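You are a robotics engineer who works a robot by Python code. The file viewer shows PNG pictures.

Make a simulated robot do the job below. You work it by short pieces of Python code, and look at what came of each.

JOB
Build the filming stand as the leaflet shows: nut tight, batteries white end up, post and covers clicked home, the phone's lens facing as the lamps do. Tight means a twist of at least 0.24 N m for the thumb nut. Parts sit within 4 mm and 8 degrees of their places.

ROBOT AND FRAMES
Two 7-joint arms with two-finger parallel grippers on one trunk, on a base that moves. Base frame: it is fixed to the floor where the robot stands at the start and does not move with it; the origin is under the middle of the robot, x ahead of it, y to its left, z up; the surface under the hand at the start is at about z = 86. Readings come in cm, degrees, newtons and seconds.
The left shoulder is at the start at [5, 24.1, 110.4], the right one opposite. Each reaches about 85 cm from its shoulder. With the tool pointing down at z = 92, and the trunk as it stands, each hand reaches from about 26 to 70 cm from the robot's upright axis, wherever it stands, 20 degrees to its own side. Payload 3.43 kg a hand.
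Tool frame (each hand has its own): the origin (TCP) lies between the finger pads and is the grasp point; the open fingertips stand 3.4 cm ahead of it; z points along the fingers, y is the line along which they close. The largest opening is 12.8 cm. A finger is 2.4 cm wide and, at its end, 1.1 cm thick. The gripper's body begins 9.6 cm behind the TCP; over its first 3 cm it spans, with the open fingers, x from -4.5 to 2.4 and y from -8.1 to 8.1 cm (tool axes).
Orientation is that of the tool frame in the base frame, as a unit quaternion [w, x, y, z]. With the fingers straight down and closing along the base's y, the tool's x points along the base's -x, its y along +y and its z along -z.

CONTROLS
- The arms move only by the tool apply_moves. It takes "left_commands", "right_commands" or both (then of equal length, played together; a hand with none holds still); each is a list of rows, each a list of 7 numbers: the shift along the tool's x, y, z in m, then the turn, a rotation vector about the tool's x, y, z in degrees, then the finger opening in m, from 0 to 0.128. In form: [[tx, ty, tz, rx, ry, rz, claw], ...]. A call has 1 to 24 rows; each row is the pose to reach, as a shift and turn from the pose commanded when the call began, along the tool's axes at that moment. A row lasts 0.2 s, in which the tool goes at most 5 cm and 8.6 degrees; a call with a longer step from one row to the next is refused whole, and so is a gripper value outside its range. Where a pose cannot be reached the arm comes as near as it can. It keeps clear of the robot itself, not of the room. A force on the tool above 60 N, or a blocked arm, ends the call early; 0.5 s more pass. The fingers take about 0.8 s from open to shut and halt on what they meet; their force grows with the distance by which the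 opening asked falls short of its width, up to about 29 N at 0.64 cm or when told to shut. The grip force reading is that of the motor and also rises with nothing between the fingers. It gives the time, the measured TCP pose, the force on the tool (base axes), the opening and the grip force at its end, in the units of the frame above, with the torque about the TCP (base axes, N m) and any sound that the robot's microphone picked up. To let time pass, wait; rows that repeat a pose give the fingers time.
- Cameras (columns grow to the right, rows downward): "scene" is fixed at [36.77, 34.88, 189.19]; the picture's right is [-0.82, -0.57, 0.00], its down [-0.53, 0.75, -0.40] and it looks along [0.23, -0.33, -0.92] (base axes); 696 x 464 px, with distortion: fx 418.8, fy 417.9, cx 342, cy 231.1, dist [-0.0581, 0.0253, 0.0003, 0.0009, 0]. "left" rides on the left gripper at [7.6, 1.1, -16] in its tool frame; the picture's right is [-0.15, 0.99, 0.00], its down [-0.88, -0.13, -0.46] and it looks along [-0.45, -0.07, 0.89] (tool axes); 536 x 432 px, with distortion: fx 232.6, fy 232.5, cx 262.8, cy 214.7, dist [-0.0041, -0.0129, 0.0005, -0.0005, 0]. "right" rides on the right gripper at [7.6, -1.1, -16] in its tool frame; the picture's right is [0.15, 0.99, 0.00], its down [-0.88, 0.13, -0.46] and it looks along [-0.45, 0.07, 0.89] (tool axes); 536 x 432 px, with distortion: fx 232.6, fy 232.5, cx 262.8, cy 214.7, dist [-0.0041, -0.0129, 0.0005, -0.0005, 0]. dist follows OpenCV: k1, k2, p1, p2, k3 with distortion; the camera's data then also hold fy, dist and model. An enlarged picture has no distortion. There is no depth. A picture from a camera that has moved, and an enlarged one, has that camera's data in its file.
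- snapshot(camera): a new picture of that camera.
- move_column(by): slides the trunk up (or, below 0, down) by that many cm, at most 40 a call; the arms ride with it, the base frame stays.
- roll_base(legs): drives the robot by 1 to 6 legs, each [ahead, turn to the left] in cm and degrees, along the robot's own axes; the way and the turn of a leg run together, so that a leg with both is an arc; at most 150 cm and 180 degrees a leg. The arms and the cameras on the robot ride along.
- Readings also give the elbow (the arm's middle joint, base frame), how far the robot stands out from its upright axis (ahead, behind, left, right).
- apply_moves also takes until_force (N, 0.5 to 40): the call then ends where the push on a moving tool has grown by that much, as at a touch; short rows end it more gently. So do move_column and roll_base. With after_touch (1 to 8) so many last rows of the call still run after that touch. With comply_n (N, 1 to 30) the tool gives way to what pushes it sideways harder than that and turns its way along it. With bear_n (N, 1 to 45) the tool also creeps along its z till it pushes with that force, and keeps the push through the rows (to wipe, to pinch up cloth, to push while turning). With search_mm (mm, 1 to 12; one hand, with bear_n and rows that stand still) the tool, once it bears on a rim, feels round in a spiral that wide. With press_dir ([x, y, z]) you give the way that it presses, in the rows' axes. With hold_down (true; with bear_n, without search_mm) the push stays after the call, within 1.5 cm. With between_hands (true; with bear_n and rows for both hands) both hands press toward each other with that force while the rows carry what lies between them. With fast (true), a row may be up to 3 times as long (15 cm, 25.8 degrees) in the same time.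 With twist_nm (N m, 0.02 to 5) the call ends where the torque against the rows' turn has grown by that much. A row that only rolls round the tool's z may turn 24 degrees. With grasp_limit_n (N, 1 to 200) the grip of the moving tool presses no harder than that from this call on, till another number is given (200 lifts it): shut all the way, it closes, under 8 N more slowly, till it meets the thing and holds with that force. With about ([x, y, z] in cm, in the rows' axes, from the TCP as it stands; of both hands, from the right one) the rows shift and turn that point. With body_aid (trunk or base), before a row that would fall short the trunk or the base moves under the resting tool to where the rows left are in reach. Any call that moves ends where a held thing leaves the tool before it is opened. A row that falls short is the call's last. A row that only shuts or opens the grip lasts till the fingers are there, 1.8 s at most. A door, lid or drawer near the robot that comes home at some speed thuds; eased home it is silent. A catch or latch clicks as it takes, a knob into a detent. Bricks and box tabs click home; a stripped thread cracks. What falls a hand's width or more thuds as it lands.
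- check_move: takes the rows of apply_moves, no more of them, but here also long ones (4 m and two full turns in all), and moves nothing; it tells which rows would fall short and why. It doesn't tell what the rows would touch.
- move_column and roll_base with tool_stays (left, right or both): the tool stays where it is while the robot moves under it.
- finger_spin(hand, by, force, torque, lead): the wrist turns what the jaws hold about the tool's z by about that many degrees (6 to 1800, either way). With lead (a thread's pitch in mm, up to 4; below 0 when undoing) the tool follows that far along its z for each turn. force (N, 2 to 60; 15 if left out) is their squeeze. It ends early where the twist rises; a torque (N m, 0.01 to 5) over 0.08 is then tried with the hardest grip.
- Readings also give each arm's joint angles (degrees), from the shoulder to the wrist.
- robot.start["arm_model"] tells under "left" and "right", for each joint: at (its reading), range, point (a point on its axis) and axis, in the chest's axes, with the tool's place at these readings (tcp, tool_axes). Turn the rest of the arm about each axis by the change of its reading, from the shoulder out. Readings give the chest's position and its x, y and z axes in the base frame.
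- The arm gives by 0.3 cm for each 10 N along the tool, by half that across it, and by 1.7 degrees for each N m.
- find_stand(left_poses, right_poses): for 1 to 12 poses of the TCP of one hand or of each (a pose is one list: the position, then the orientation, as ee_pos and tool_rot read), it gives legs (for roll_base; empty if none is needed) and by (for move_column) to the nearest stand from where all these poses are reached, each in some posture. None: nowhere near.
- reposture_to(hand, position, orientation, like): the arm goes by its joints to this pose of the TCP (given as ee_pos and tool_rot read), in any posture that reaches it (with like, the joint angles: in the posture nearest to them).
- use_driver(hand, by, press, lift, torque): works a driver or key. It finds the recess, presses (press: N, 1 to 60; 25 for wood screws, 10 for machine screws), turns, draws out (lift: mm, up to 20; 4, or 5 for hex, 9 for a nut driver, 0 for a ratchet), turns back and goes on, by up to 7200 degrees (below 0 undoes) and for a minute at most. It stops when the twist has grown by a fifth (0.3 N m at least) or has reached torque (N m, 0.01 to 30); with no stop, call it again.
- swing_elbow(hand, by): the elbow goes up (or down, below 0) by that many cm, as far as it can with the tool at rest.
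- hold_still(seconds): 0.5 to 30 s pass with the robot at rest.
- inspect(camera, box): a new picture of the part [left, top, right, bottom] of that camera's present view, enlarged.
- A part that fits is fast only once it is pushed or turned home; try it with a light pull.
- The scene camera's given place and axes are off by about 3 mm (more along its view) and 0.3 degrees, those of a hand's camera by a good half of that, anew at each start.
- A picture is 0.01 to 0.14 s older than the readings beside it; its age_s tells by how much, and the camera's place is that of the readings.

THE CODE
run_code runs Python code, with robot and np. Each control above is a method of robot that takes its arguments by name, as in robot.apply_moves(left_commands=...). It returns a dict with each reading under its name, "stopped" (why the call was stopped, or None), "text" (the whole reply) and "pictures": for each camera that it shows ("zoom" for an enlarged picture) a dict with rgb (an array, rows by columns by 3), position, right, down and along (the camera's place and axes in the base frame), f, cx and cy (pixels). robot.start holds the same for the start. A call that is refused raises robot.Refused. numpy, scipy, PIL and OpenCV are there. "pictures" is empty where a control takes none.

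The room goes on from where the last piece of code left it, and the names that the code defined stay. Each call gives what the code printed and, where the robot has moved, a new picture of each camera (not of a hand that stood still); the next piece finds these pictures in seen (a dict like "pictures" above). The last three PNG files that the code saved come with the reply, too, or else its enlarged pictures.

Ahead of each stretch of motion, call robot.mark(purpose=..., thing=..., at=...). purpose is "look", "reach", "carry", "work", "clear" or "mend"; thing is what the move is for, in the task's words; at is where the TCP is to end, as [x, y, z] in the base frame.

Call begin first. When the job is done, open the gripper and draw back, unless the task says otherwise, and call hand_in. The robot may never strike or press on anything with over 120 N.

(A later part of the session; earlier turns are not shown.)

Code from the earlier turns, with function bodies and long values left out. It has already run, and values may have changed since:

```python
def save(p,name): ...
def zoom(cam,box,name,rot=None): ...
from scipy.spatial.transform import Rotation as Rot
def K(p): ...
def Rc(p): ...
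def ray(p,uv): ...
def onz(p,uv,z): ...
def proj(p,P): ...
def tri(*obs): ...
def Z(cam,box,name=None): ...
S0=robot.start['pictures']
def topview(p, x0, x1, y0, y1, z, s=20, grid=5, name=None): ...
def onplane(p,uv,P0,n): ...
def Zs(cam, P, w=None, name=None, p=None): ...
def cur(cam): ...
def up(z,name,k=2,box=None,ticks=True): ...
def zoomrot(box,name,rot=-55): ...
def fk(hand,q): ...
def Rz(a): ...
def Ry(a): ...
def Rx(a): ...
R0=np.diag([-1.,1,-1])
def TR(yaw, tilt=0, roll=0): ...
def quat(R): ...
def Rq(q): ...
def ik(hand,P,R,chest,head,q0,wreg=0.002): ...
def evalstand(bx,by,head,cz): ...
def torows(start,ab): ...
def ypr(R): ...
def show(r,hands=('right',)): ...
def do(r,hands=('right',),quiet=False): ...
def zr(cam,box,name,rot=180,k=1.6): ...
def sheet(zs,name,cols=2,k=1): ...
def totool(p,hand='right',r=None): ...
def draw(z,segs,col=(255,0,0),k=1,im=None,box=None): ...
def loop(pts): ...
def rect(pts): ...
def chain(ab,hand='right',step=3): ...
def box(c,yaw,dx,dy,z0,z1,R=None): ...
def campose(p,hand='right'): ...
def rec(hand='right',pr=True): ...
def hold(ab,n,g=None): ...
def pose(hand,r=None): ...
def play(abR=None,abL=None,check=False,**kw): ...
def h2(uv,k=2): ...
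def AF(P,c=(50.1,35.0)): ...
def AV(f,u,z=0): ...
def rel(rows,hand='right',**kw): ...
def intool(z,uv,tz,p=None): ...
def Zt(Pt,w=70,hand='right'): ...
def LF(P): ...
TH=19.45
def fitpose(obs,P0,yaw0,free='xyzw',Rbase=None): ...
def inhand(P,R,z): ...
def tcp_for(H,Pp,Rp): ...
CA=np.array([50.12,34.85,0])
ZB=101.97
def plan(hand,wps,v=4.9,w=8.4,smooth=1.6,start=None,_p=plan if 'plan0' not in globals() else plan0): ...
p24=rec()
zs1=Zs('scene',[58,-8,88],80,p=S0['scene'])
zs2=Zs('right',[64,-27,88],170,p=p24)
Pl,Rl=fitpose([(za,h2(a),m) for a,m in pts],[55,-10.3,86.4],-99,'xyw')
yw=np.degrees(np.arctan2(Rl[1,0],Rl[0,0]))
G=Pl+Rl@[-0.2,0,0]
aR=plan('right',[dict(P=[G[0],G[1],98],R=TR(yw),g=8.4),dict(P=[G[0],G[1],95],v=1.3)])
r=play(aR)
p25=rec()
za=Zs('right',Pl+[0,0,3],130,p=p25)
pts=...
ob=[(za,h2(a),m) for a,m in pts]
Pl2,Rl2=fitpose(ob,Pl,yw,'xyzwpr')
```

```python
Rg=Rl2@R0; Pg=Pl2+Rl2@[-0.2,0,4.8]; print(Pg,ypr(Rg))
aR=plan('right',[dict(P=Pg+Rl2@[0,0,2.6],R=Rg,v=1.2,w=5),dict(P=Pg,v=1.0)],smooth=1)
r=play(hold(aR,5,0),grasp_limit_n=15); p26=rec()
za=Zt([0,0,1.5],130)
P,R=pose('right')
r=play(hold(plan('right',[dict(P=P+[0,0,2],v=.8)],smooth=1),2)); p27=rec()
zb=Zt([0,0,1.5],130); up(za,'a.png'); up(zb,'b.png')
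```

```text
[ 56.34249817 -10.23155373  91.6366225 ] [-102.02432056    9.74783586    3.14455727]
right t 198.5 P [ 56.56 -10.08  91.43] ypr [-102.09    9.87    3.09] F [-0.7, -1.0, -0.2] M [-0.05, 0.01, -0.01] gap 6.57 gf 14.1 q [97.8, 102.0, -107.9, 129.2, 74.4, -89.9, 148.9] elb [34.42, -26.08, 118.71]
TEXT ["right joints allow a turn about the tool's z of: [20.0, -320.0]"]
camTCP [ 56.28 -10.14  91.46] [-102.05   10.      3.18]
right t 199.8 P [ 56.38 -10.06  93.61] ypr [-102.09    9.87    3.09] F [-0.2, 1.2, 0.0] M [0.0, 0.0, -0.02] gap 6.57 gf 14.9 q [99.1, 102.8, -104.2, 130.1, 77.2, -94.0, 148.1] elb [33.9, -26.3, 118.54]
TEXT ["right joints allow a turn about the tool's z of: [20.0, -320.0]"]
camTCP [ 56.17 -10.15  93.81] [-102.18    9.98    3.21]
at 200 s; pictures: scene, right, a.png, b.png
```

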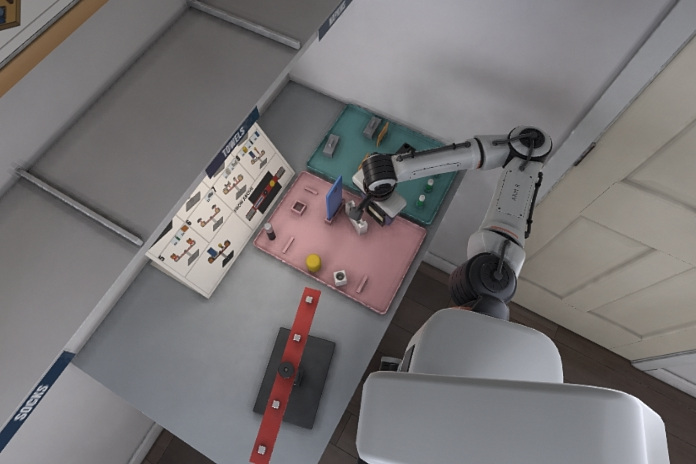

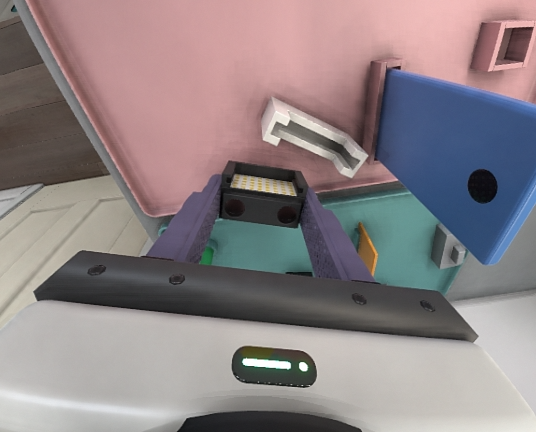

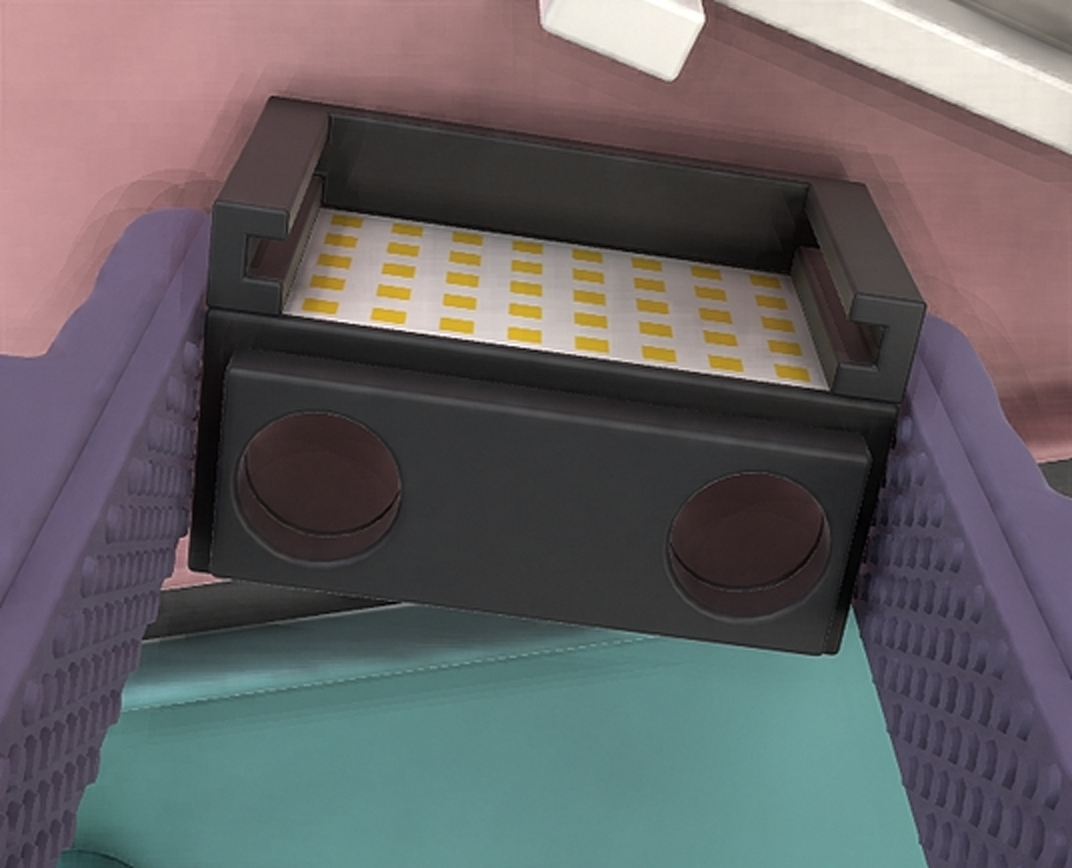

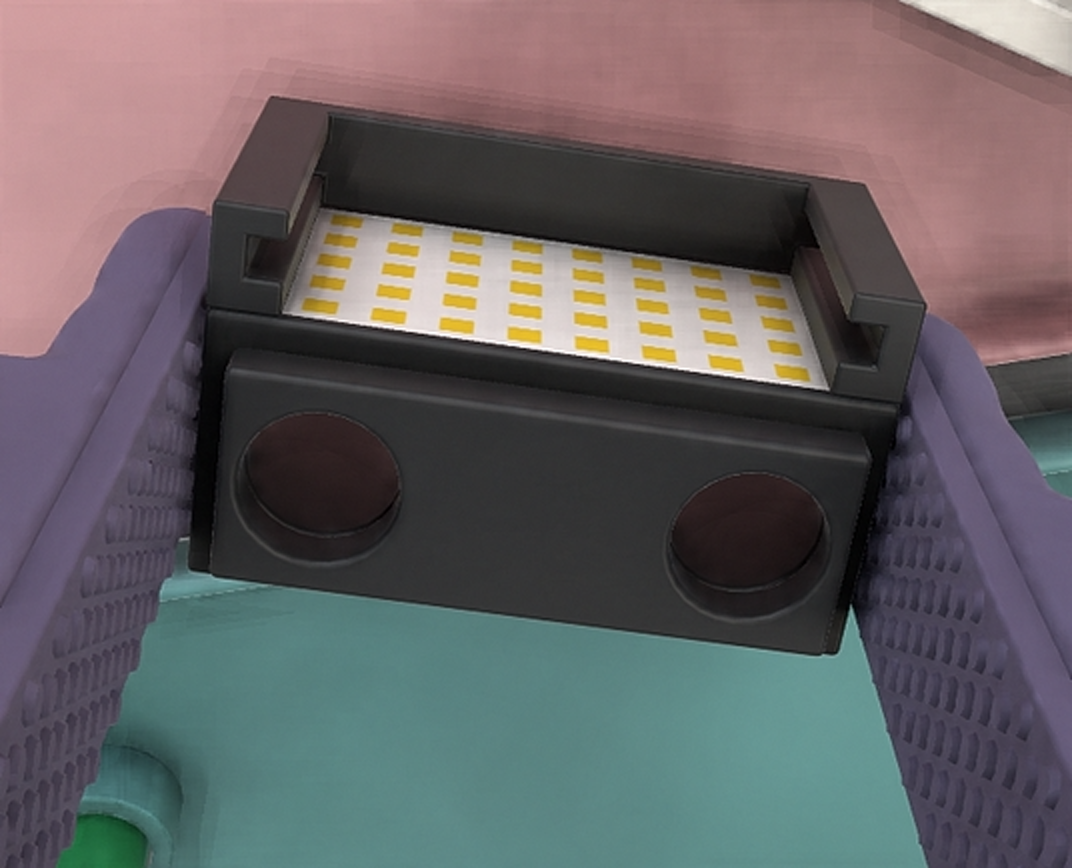

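```python
LAMPM=[(-1.1,-3,4.3),(-1.1,3,4.3),(1.1,3,4.3),(1.1,-3,4.3),(-1.4,-3.3,3.7),(-1.4,3.3,3.7),(1.4,-3.3,3.7),(1.4,3.3,3.7),(-2.43,-3.3,3.7),(-2.43,3.3,3.7),(-2.43,-3.3,0),(-2.43,3.3,0),(0,-2.07,4.3),(0,2.07,4.3)]
uv=[(226,366),(871,457),(823,654),(210,573),(207,308),(898,402),(189,570),(838,653),(214,203),(925,303),(271,96),(865,184),(316,487),(750,546)]
Pl,Rl=fitpose([(zb,h2(a),m) for a,m in zip(uv,LAMPM)],Pl2+[0,0,2],-102,'xyzwpr')
HB=inhand(Pl,Rl,zb); print(HB[0].round(2),Rot.from_matrix(R0.T@HB[1]).as_euler('ZYX',degrees=True).round(2))
Pg,Rg=tcp_for(HB,CA+AV(0,14.8,ZB),Rz(TH)); print(Pg,ypr(Rg))
P,R=pose('right')
aR=plan('right',[dict(P=[56,-8.5,100],R=TR(-92,5,1),v=3.5),dict(P=[55.5,8,111.5],R=TR(-60),v=4.2),dict(P=[51,32,112],R=TR(-12),v=4.2),dict(P=Pg+[0,0,4.4],R=Rg,v=4.2),dict(P=Pg+[0,0,2.5],v=1)])
play(aR,check=True); chain(aR)
```

```text
fit [ 56.22 -11.23  89.31] yaw -102.11 p -9.30 r 3.37 rms px 0.67
[-0.25  0.02  4.62] [0.03 0.68 0.17]
[ 44.9010008   48.69887875 106.58417584] [19.42682795  0.68406651 -0.16788869]
21 rows every row is in reach
[56.1 -9.9 94.8] 0.0 [ 100.  104. -102.  131.   79.  -96.  146.] elb [ 33. -26. 118.] wr [ 56.  -6. 118.]
[ 55.9  -4.3 102.9] 0.0 [ 109.   97.  -92.  132.   96. -106.  138.] elb [ 37. -25. 119.] wr [ 56.  -3. 126.]
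[ 55.6   5.6 109.8] 0.0 [ 115.   77.  -87.  129.  112. -108.  139.] elb [ 46. -21. 124.] wr [ 55.   6. 133.]
[ 53.8  17.  111.7] 0.0 [ 114.   54.  -84.  124.  117. -102.  135.] elb [ 54. -12. 128.] wr [ 54.  17. 135.]
[ 51.6  28.9 111.9] 0.0 [112.  30. -83. 113. 115. -99. 124.] elb [ 58.  -0. 130.] wr [ 52.  29. 136.]
[ 47.9  40.4 111.5] 0.0 [110.   7. -83.  97. 111. -97. 107.] elb [ 57.  12. 131.] wr [ 48.  40. 135.]
[ 44.9  48.7 110.2] 0.0 [109.  -9. -83.  81. 108. -96.  92.] elb [ 54.  20. 130.] wr [ 45.  49. 134.]
[ 44.9  48.7 109.1] 0.0 [108.  -9. -84.  82. 107. -95.  92.] elb [ 54.  20. 129.] wr [ 45.  49. 133.]
at 200 s; pictures: scene
```

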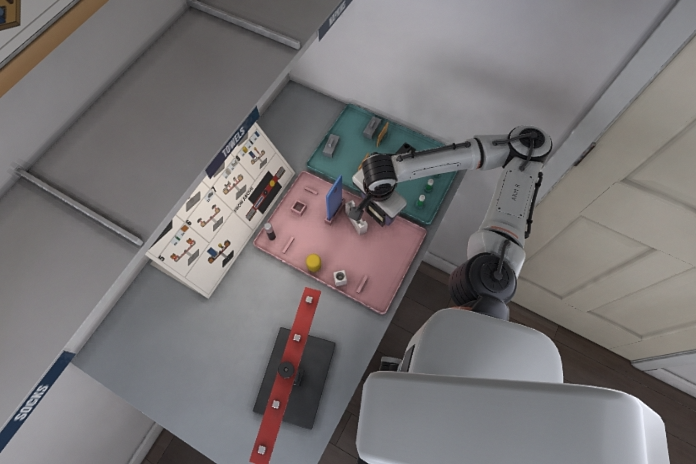

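```python
robot.mark(purpose='carry',thing='lamp housing',at=list(Pg))
r=play(aR); p28=rec()
za=Zt([0,0,1.5],130); up(za,'a.png')
pl=cur('left'); zb=Zs('left',CA+AV(0,14.8,104.5),70,p=pl); up(zb,'b.png')
zc=Zs('right',CA+AV(0,9,102.5),130,p=p28); up(zc,'c.png')
```

```text
right t 204.4 P [ 45.27  48.71 108.93] ypr [19.23  0.68 -0.11] F [-0.4, 0.0, 0.0] M [0.0, -0.02, 0.02] gap 6.57 gf 13.7 q [108.1, -8.9, -85.5, 81.8, 106.7, -94.2, 91.4] elb [54.02, 20.11, 129.76]
TEXT ["right joints allow a turn about the tool's z of: [90.0, -260.0]"]
camTCP [ 45.28  48.58 108.73] [19.25  0.89 -0.09]
at 204 s; pictures: scene, right, a.png, b.png, c.png
```

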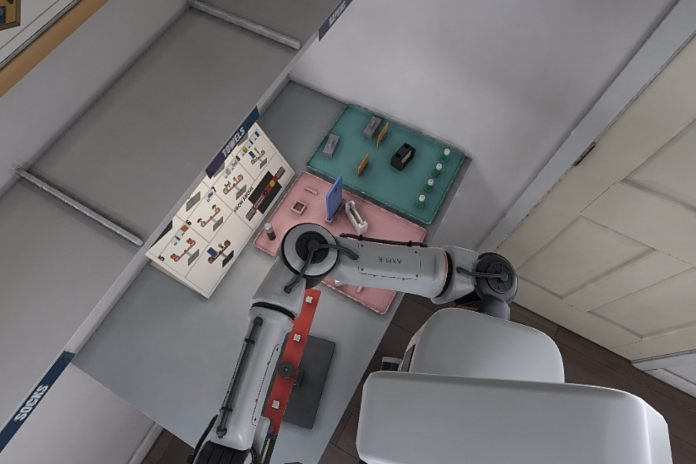

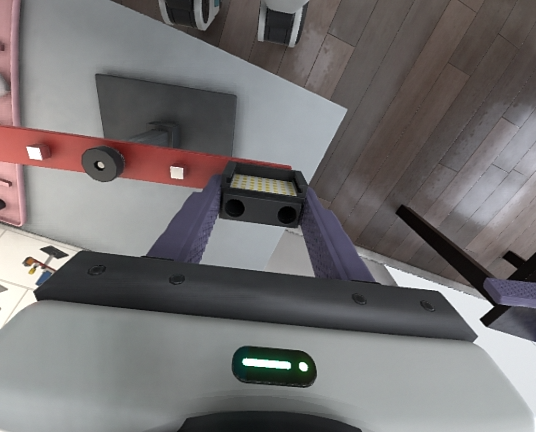

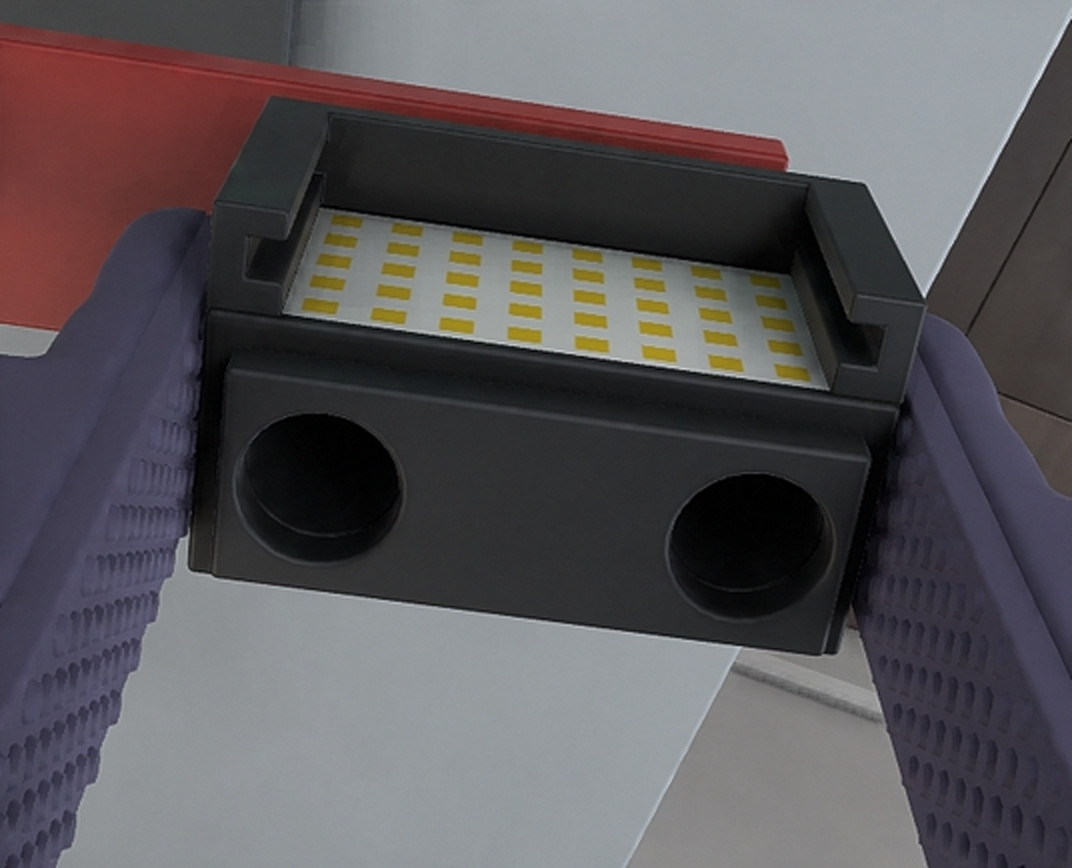

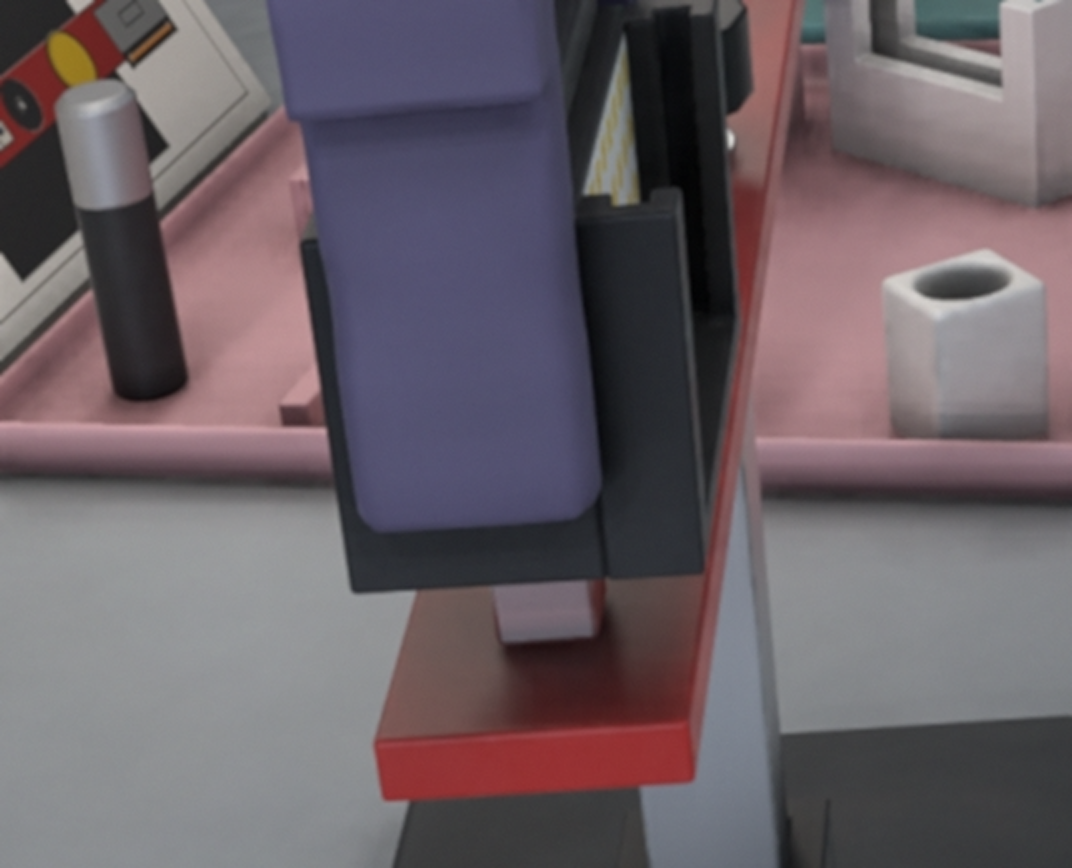

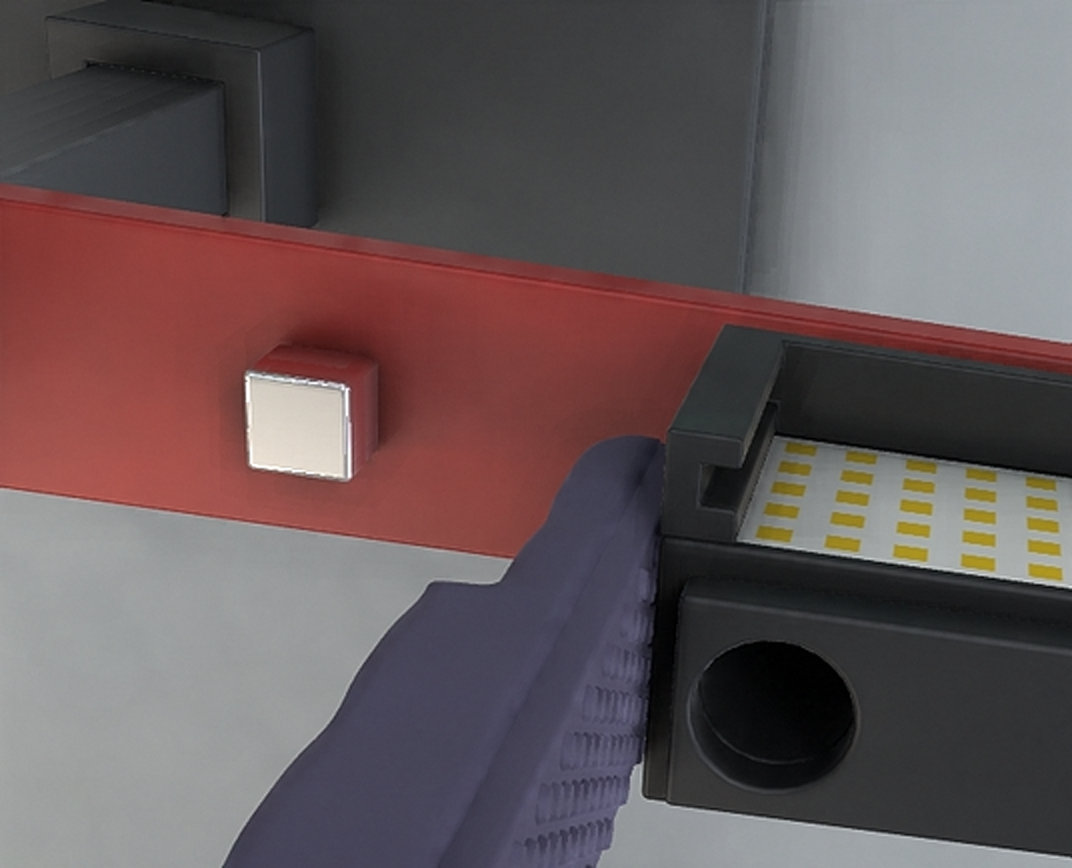

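```python
zd=Zs('right',CA+AV(0,-3.3,103.5),130,p=p28); up(zd,'a.png')
P,R=pose('right'); Pc,Rcam=campose(p28); Plamp=Pc+Rcam@HB[0]; print('lamp',AF(Plamp))
print('bar corner',AF(onz(za,h2((787,155)),101.97)),'peg',AF(onz(zc,h2((298,427)),103.2)),'edges',[AF(onz(zc,h2(a),101.97)) for a in [(0,199),(735,304),(0,489),(510,557)]])
print('tri corner',tri((za,h2((787,155))),(zb,h2((692,723)))),'tri lamp',tri((za,h2((865,184))),(zb,h2((704,573)))))
ub=Rz(TH)@[0,1,0]
print('left bar',[AF(onplane(zb,h2(a),np.array([50.1,35,0])+AV(0,17.5),ub)) for a in [(376,742),(692,723)]])
print('left lamp',[AF(onplane(zb,h2(a),Plamp+AV(0,3.3),ub)) for a in [(353,592),(606,578),(704,573),(302,238),(675,203)]])
```

```text
lamp [  0.31  14.42 104.12]
bar corner [ -1.72  17.13 101.97] peg [  0.02   6.24 103.2 ] edges [array([ -1.8 ,   2.48, 101.97]), array([ -1.8 ,  11.01, 101.97]), array([  1.82,   2.12, 101.97]), array([  1.82,   8.44, 101.97])]
tri corner (array([ 42.76,  50.57, 102.03]), [0.0, 0.0]) tri lamp (array([ 42.23,  50.99, 104.09]), [0.01, 0.01])
left bar [array([  1.78,  17.5 , 102.25]), array([ -1.78,  17.5 , 102.23])]
left lamp [array([  1.71,  17.72, 104.18]), array([ -1.05,  17.72, 104.13]), array([ -2.09,  17.72, 104.1 ]), array([  1.64,  17.72, 108.07]), array([ -2.16,  17.72, 108.07])]
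at 204 s; pictures: a.png
```

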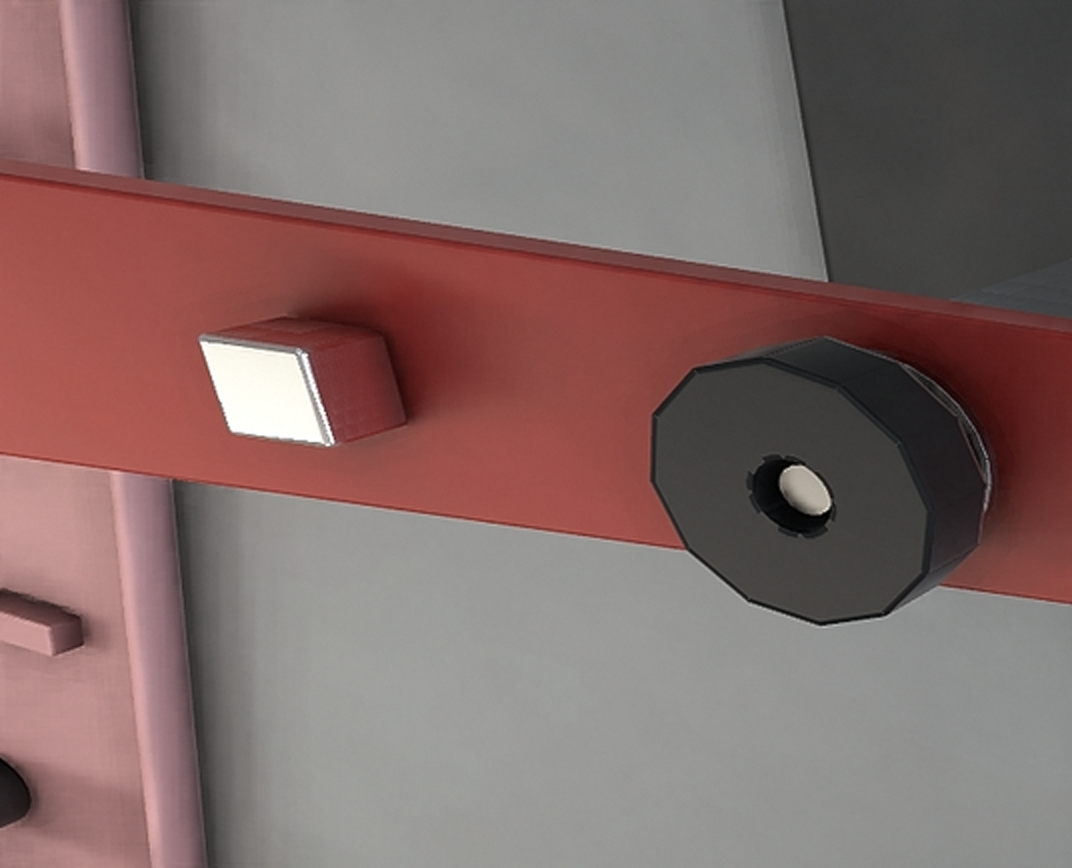

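```python
P,R=pose('right'); P1=P+AV(-.31,.02,-.6)
r=play(plan('right',[dict(P=P1,R=Rg,t=2)],smooth=1)); p29=rec()
za=Zt([0,0,1.5],130); up(za,'a.png')
pl=cur('left'); zb=Zs('left',CA+AV(0,14.8,104.5),70,p=pl); up(zb,'b.png')
zc=Zs('right',CA+AV(0,9,102.5),130,p=p29); up(zc,'c.png')
```

```text
right t 205.5 P [ 45.03  48.69 108.13] ypr [19.23  0.68 -0.11] F [-0.5, 0.5, -0.3] M [0.01, 0.0, -0.01] gap 6.57 gf 15.4 q [107.5, -8.9, -85.9, 82.6, 106.3, -93.5, 92.1] elb [54.04, 20.04, 129.41]
TEXT ["right joints allow a turn about the tool's z of: [90.0, -260.0]"]
camTCP [ 45.17  48.66 108.18] [19.29  0.83 -0.15]
at 205 s; pictures: scene, right, a.png, b.png, c.png
```

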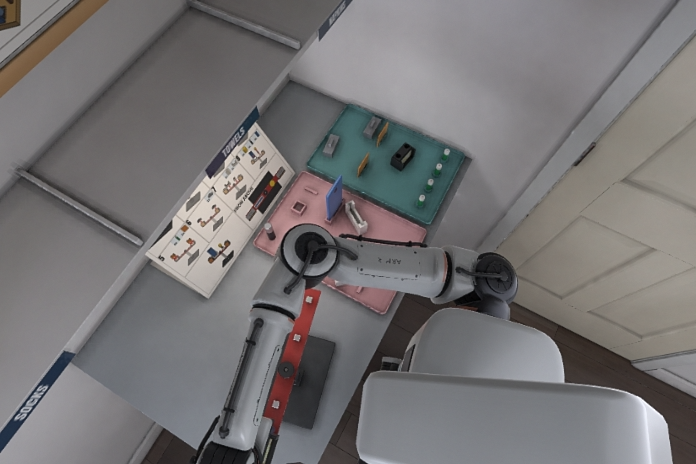

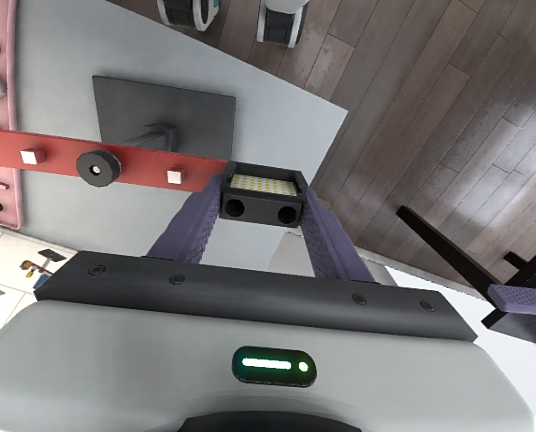

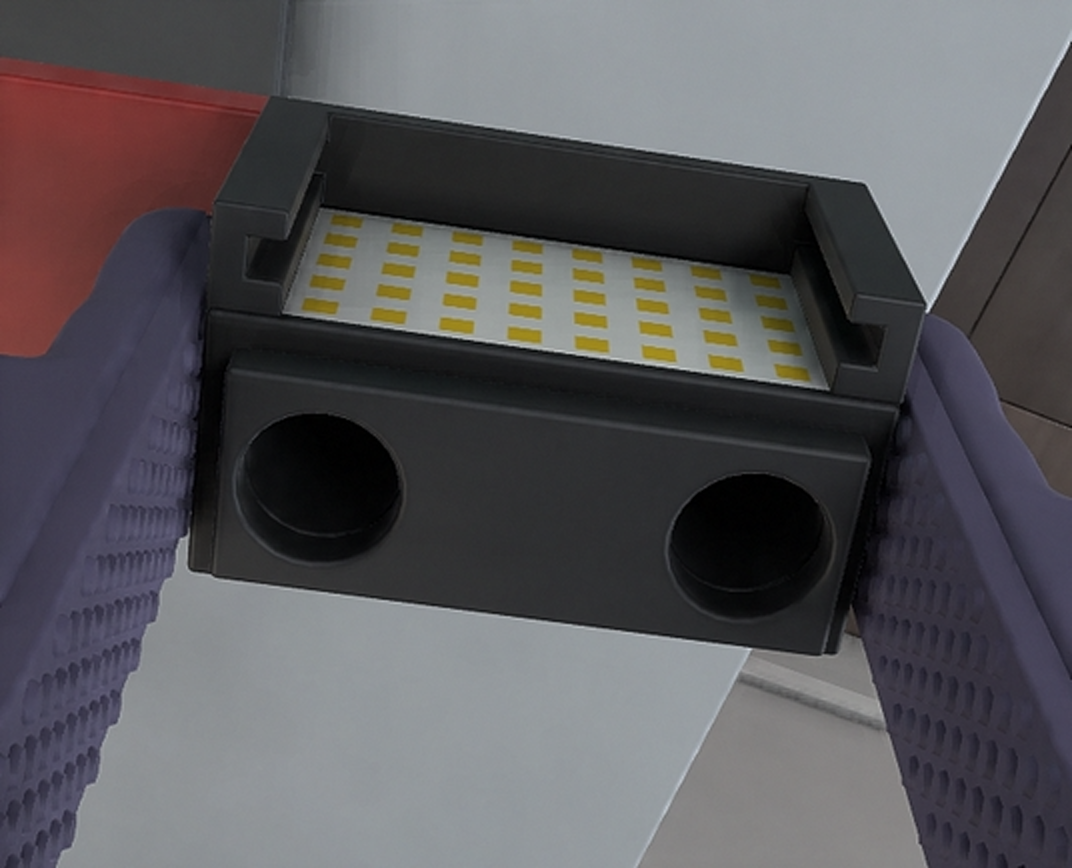

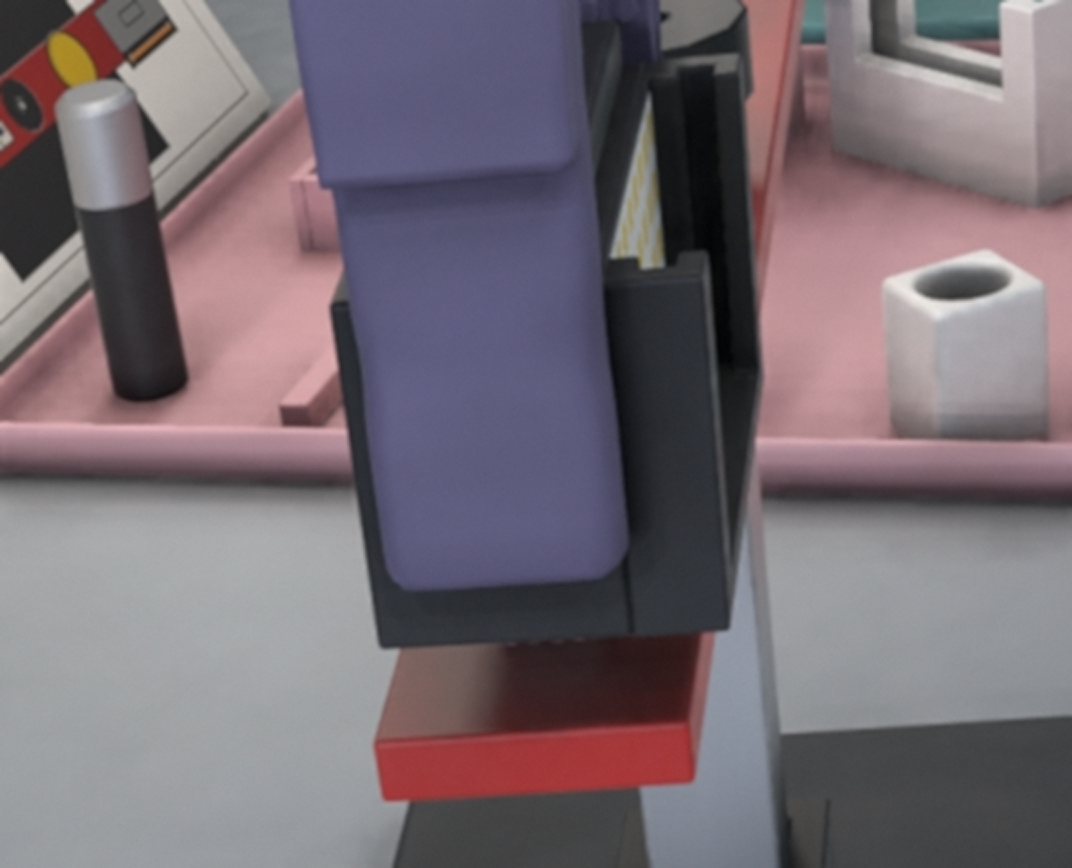

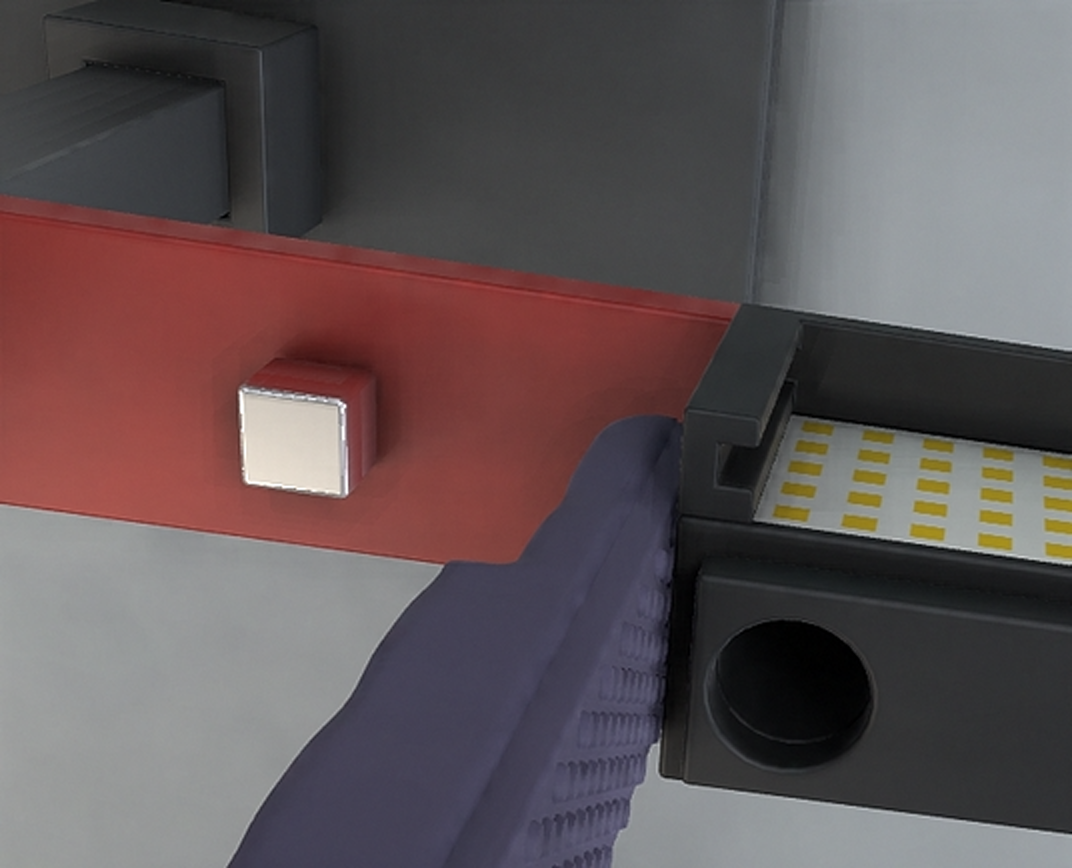

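```python
Pc,Rcam=campose(p29); Plamp=Pc+Rcam@HB[0]; print('lamp',AF(Plamp))
print('peg',AF(onz(zc,h2((294,441)),103.2)),AF(onz(zc,h2((294,441)),103.3)))
print('left lamp',[AF(onplane(zb,h2(a),Plamp+AV(0,3.3),ub)) for a in [(381,648),(632,634),(729,629)]])
```

```text
lamp [  0.22  14.52 103.57]
peg [  0.19   6.28 103.2 ] [  0.15   6.31 103.3 ]
left lamp [array([  1.49,  17.82, 103.55]), array([ -1.27,  17.82, 103.51]), array([ -2.31,  17.82, 103.48])]
at 205 s; pictures: none, as the robot has not moved
```

```python
P,R=pose('right'); P1=P+AV(-.08,-.02)
r=play(plan('right',[dict(P=P1+[0,0,-.15],t=1),dict(P=P1+[0,0,-1.95],v=.2)],smooth=1),until_force=6); p30=rec()
pl=cur('left'); zb=Zs('left',CA+AV(0,14.8,104.5),70,p=pl); up(zb,'b.png')
```

```text
right t 208.1 P [ 45.05  48.73 106.77] ypr [19.23  0.79 -0.13] F [0.6, 0.5, 0.5] M [0.05, 0.04, 0.05] gap 6.57 gf 14.5 q [106.2, -8.8, -86.9, 83.7, 105.1, -92.4, 92.6] elb [54.18, 20.12, 128.31]
STOPPED stopped in row 10 (right hand): the force on the tool changed by as much as was asked; the commanded pose now lies on the row's line, as far along as the tool got
TEXT ["right joints allow a turn about the tool's z of: [80.0, -260.0]", "stopped in row 10 (right hand): the force on the tool changed by as much as was asked; the commanded pose now lies on the row's line, as far along as the tool got"]
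camTCP [ 45.06  48.64 106.74] [19.24  0.76 -0.08]
at 208 s; pictures: scene, right, b.png
```

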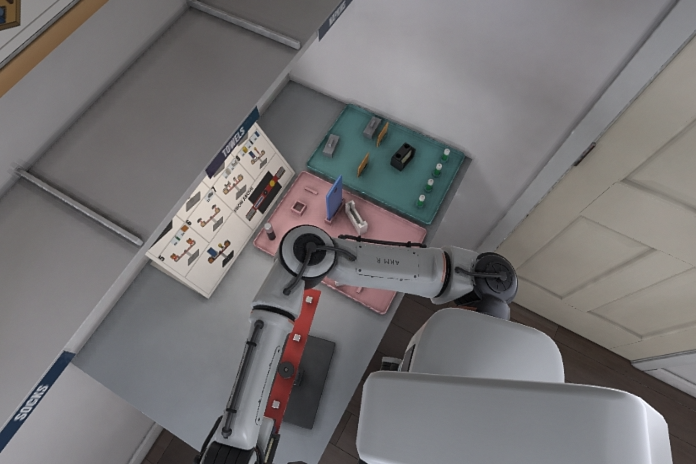

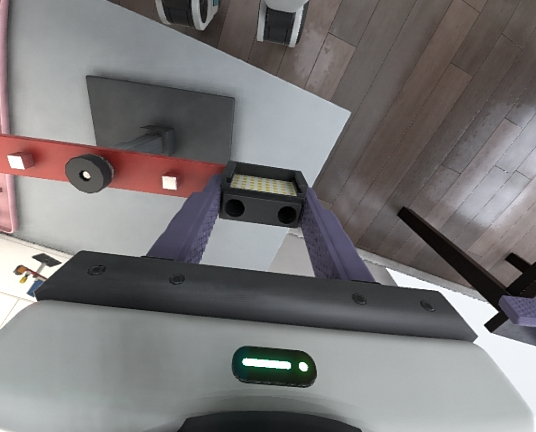

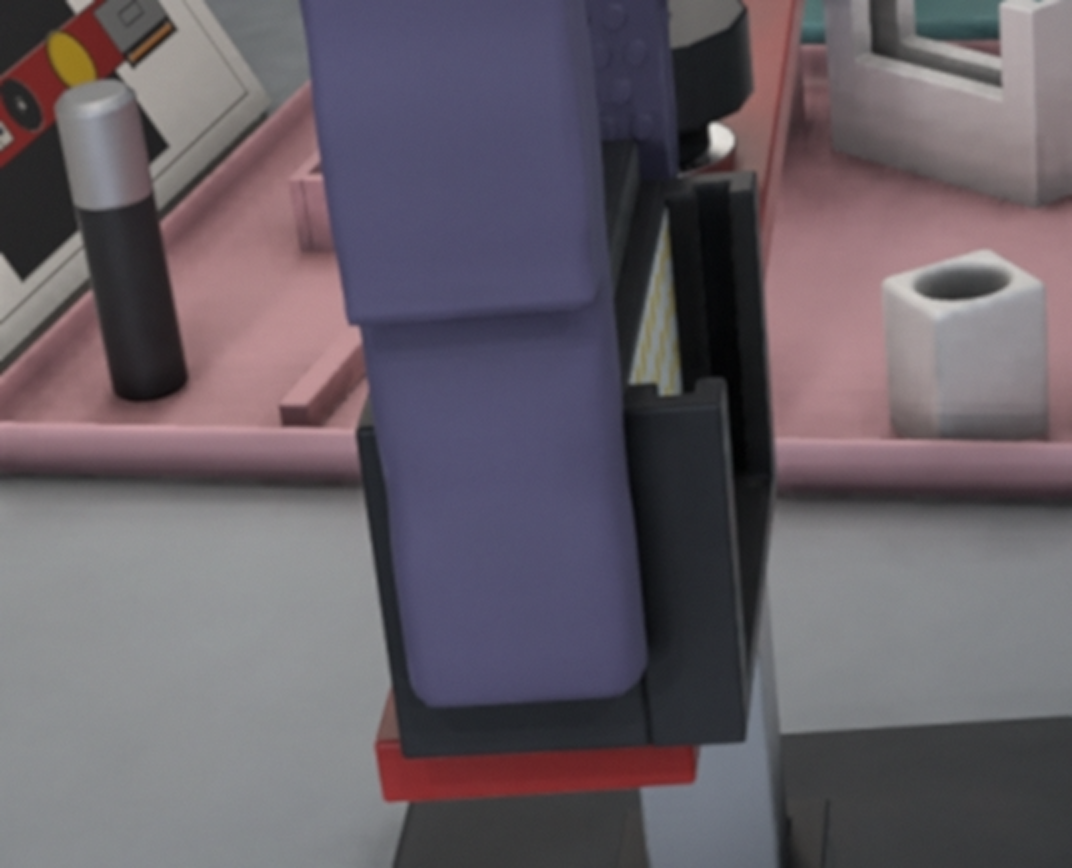

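```python
robot.mark(purpose='work',thing='lamp housing',at=[45.05,48.7,106.7])
r=rel([([0,0,-.3],0)]*3); rec()
pts=[((195,151),(-2.43,-3.3,3.7)),((197,312),(1.1,-3,4.3)),((190,218),(-1.1,-3,4.3)),((469,319),(-1.1,3,4.3)),((467,409),(1.1,3,4.3)),((498,423),(1.4,3.3,3.7)),((236,281),(0,-2.07,4.3)),((424,351),(0,2.07,4.3)),((601,402),(1.4,3.3,0)),((608,258),(-2.43,3.3,0))]
PlA,RlA=fitpose([(zs2,h2(a),m) for a,m in pts],[61.5,-30.6,86.4],-3,'xyw')
```

```text
right t 208.7 P [ 45.05  48.75 106.75] ypr [19.23  0.66 -0.23] F [2.2, -1.4, 6.7] M [-0.05, 0.05, 0.01] gap 6.57 gf 14.1 q [106.1, -9.0, -86.9, 83.4, 105.1, -92.5, 92.5] elb [53.9, 20.21, 128.68]
TEXT ["right joints allow a turn about the tool's z of: [80.0, -260.0]"]
camTCP [ 45.03  48.65 106.74] [19.33  0.85 -0.18]
fit [ 61.37 -30.39  86.4 ] yaw -4.10 p 0.00 r 0.00 rms px 0.78
at 209 s; pictures: scene
```

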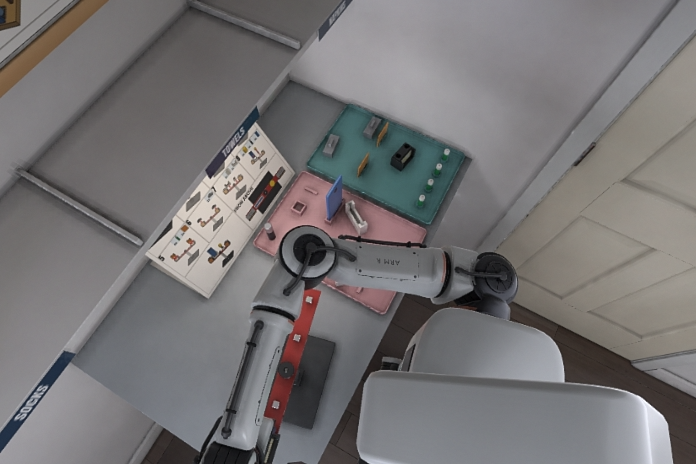

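```python
P,R=pose('right'); G=PlA+RlA@[-.2,0,0]
aR=plan('right',[dict(P=P+[0,0,.3],g=8.2,t=1.5),dict(P=P+[0,0,4.8],v=3.5),dict(P=[53,20,110.5],R=TR(12)),dict(P=[57.5,-8,106],R=TR(3)),dict(P=[G[0],G[1],97.2],R=TR(-4.1)),dict(P=[G[0],G[1],95.2],v=1.3)])
print(len(aR))
robot.mark(purpose='reach',thing='lamp housing',at=[G[0],G[1],91.1])
r=play(aR); p31=rec()
za=Zs('right',PlA+[0,0,3],130,p=p31); up(za,'a.png')
pl=cur('left'); zb=Zs('left',CA+AV(0,14.8,104.5),70,p=pl); up(zb,'b.png')
```

```text
23
right t 211.1 P [ 48.    38.12 112.81] ypr [16.78  0.79  5.33] F [1.1, -0.5, -0.8] M [0.04, 0.11, 0.01] gap 8.18 gf 0.0 q [108.7, 14.2, -78.7, 104.1, 110.5, -95.2, 95.3] elb [58.07, 8.08, 129.79]
STOPPED stopped in row 8 (right hand): the force on the tool passed its limit at 74 N (the readings are from after the stop); the commanded pose is now the measured one
TEXT ["right joints allow a turn about the tool's z of: [110.0, -270.0]", 'stops so far: 1, the hardest at 74 N', 'stopped in row 8 (right hand): the force on the tool passed its limit at 74 N (the readings are from after the stop); the commanded pose is now the measured one']
camTCP [ 47.99  38.33 112.77] [16.9   1.    4.56]
at 211 s; hardest force stop 74 N; pictures: scene, right, a.png, b.png
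```

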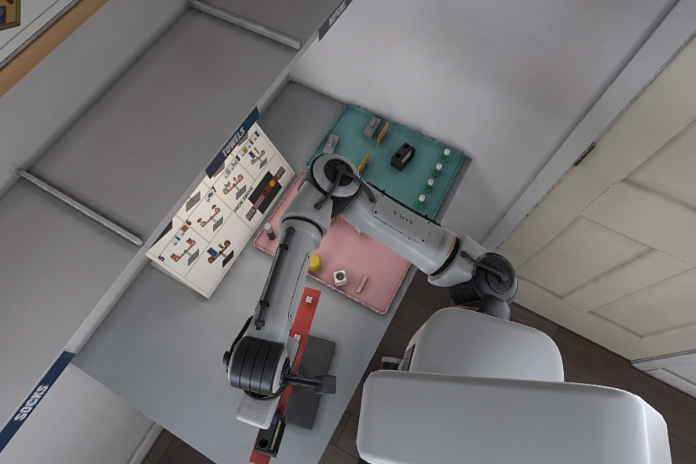

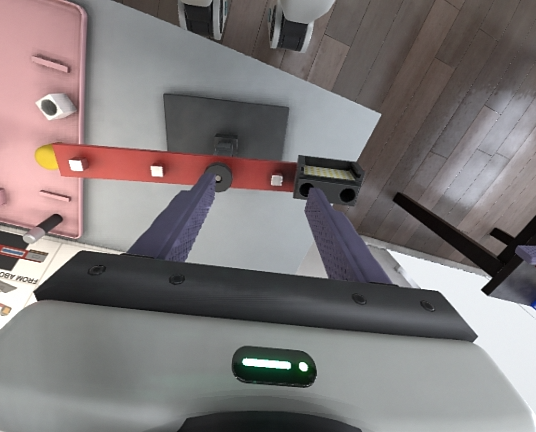

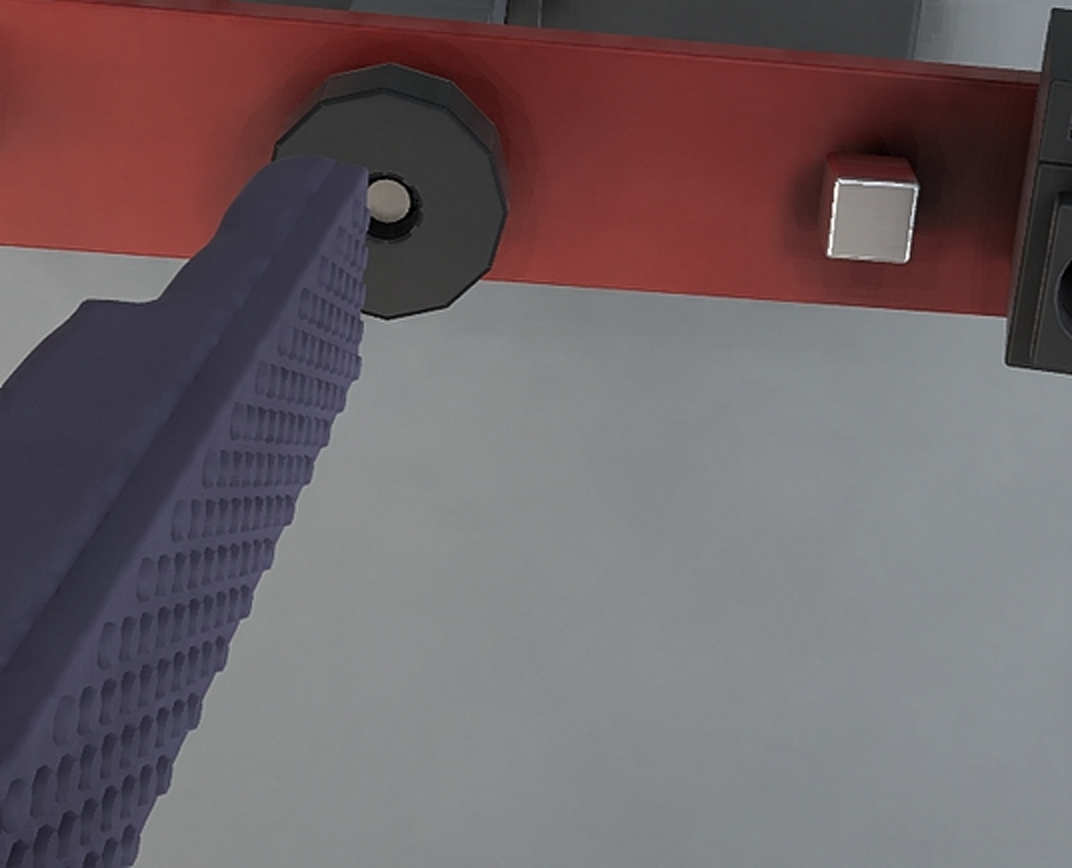

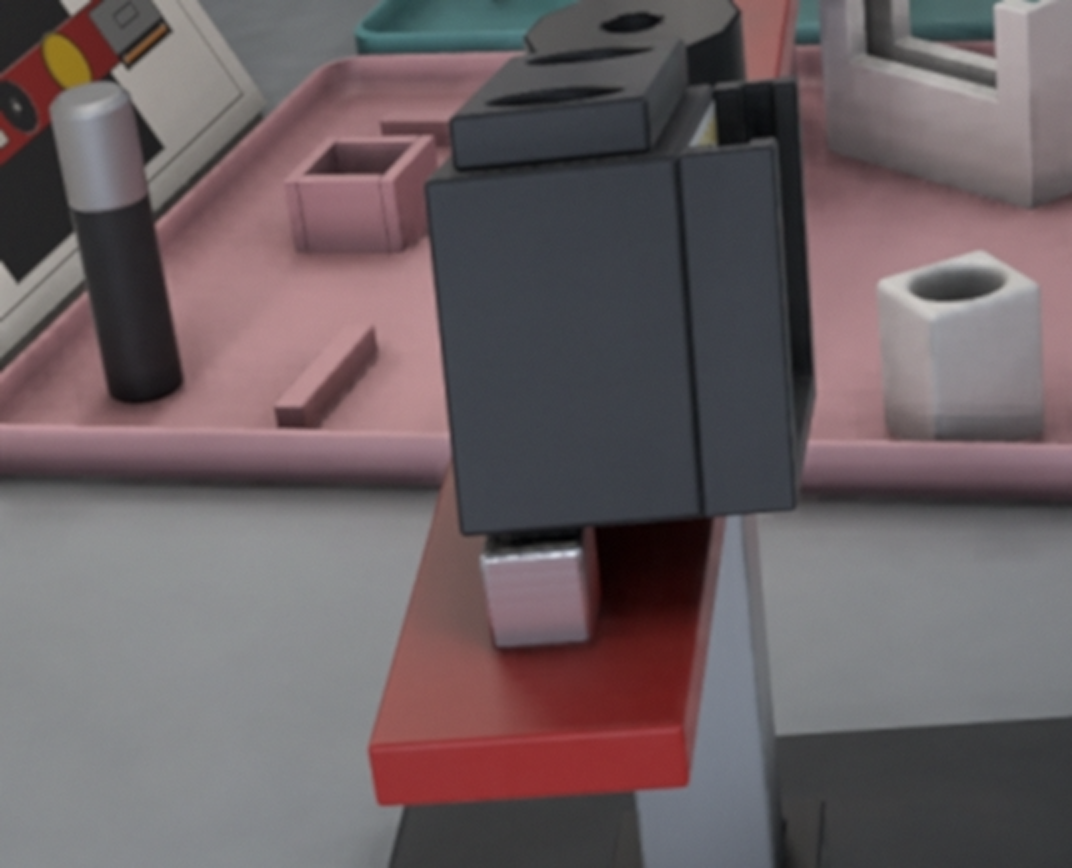

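```python
print(r['text'])
p31=rec()
za=Zs('right',CA+AV(-.5,13,104.5),110,p=p31); up(za,'a.png')
pl=cur('left'); zb=Zs('left',CA+AV(0,13,104.5),70,p=pl); up(zb,'b.png')
zc=Zs('scene',CA+AV(-.5,11,104),90,p=S0['scene']); save(zc,'c.png')
```

```text
t: 211.1
left_ee_pos: [34.88, 70.73, 110.0]
left_tool_rot: [0.321, 0.67, -0.397, 0.539]
left_contact_force: [-0.1, -1.2, -0.2]
left_moment: [0.03, -0.02, 0.0]
left_finger_gap: 12.79
left_finger_force: 0.1
left_joint angles: [116.1, 107.6, -117.3, 99.0, -20.0, 86.6, -90.2]
left_elbow: [-2.52, 76.55, 115.6]
right_ee_pos: [48.0, 38.12, 112.81]
right_tool_rot: [0.0, -0.146, 0.988, 0.047]
right_contact_force: [1.1, -0.5, -0.8]
right_moment: [0.04, 0.11, 0.01]
right_finger_gap: 8.18
right_finger_force: 0.0
right_joint angles: [108.7, 14.2, -78.7, 104.1, 110.5, -95.2, 95.3]
right_elbow: [58.07, 8.08, 129.79]
right joints allow a turn about the tool's z of: [110.0, -270.0]
trunk travel left (down, up): [-37.2, 2.9]
robot x, y, heading: [16.04, 25.83, 18.8]
stands out: [40.3, 28.0, 64.1, 35.4]
chest position: [16.2, 25.6, 119.94]
chest axes: [[0.9476, 0.3195, -0.0003], [-0.3195, 0.9476, 0.001], [0.0006, -0.0009, 1.0]]
stops so far: 1, the hardest at 74 N
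stopped in row 8 (right hand): the force on the tool passed its limit at 74 N (the readings are from after the stop); the commanded pose is now the measured one
camTCP [ 47.99  38.33 112.77] [16.9   1.    4.56]
at 211 s; pictures: a.png, b.png, c.png
```

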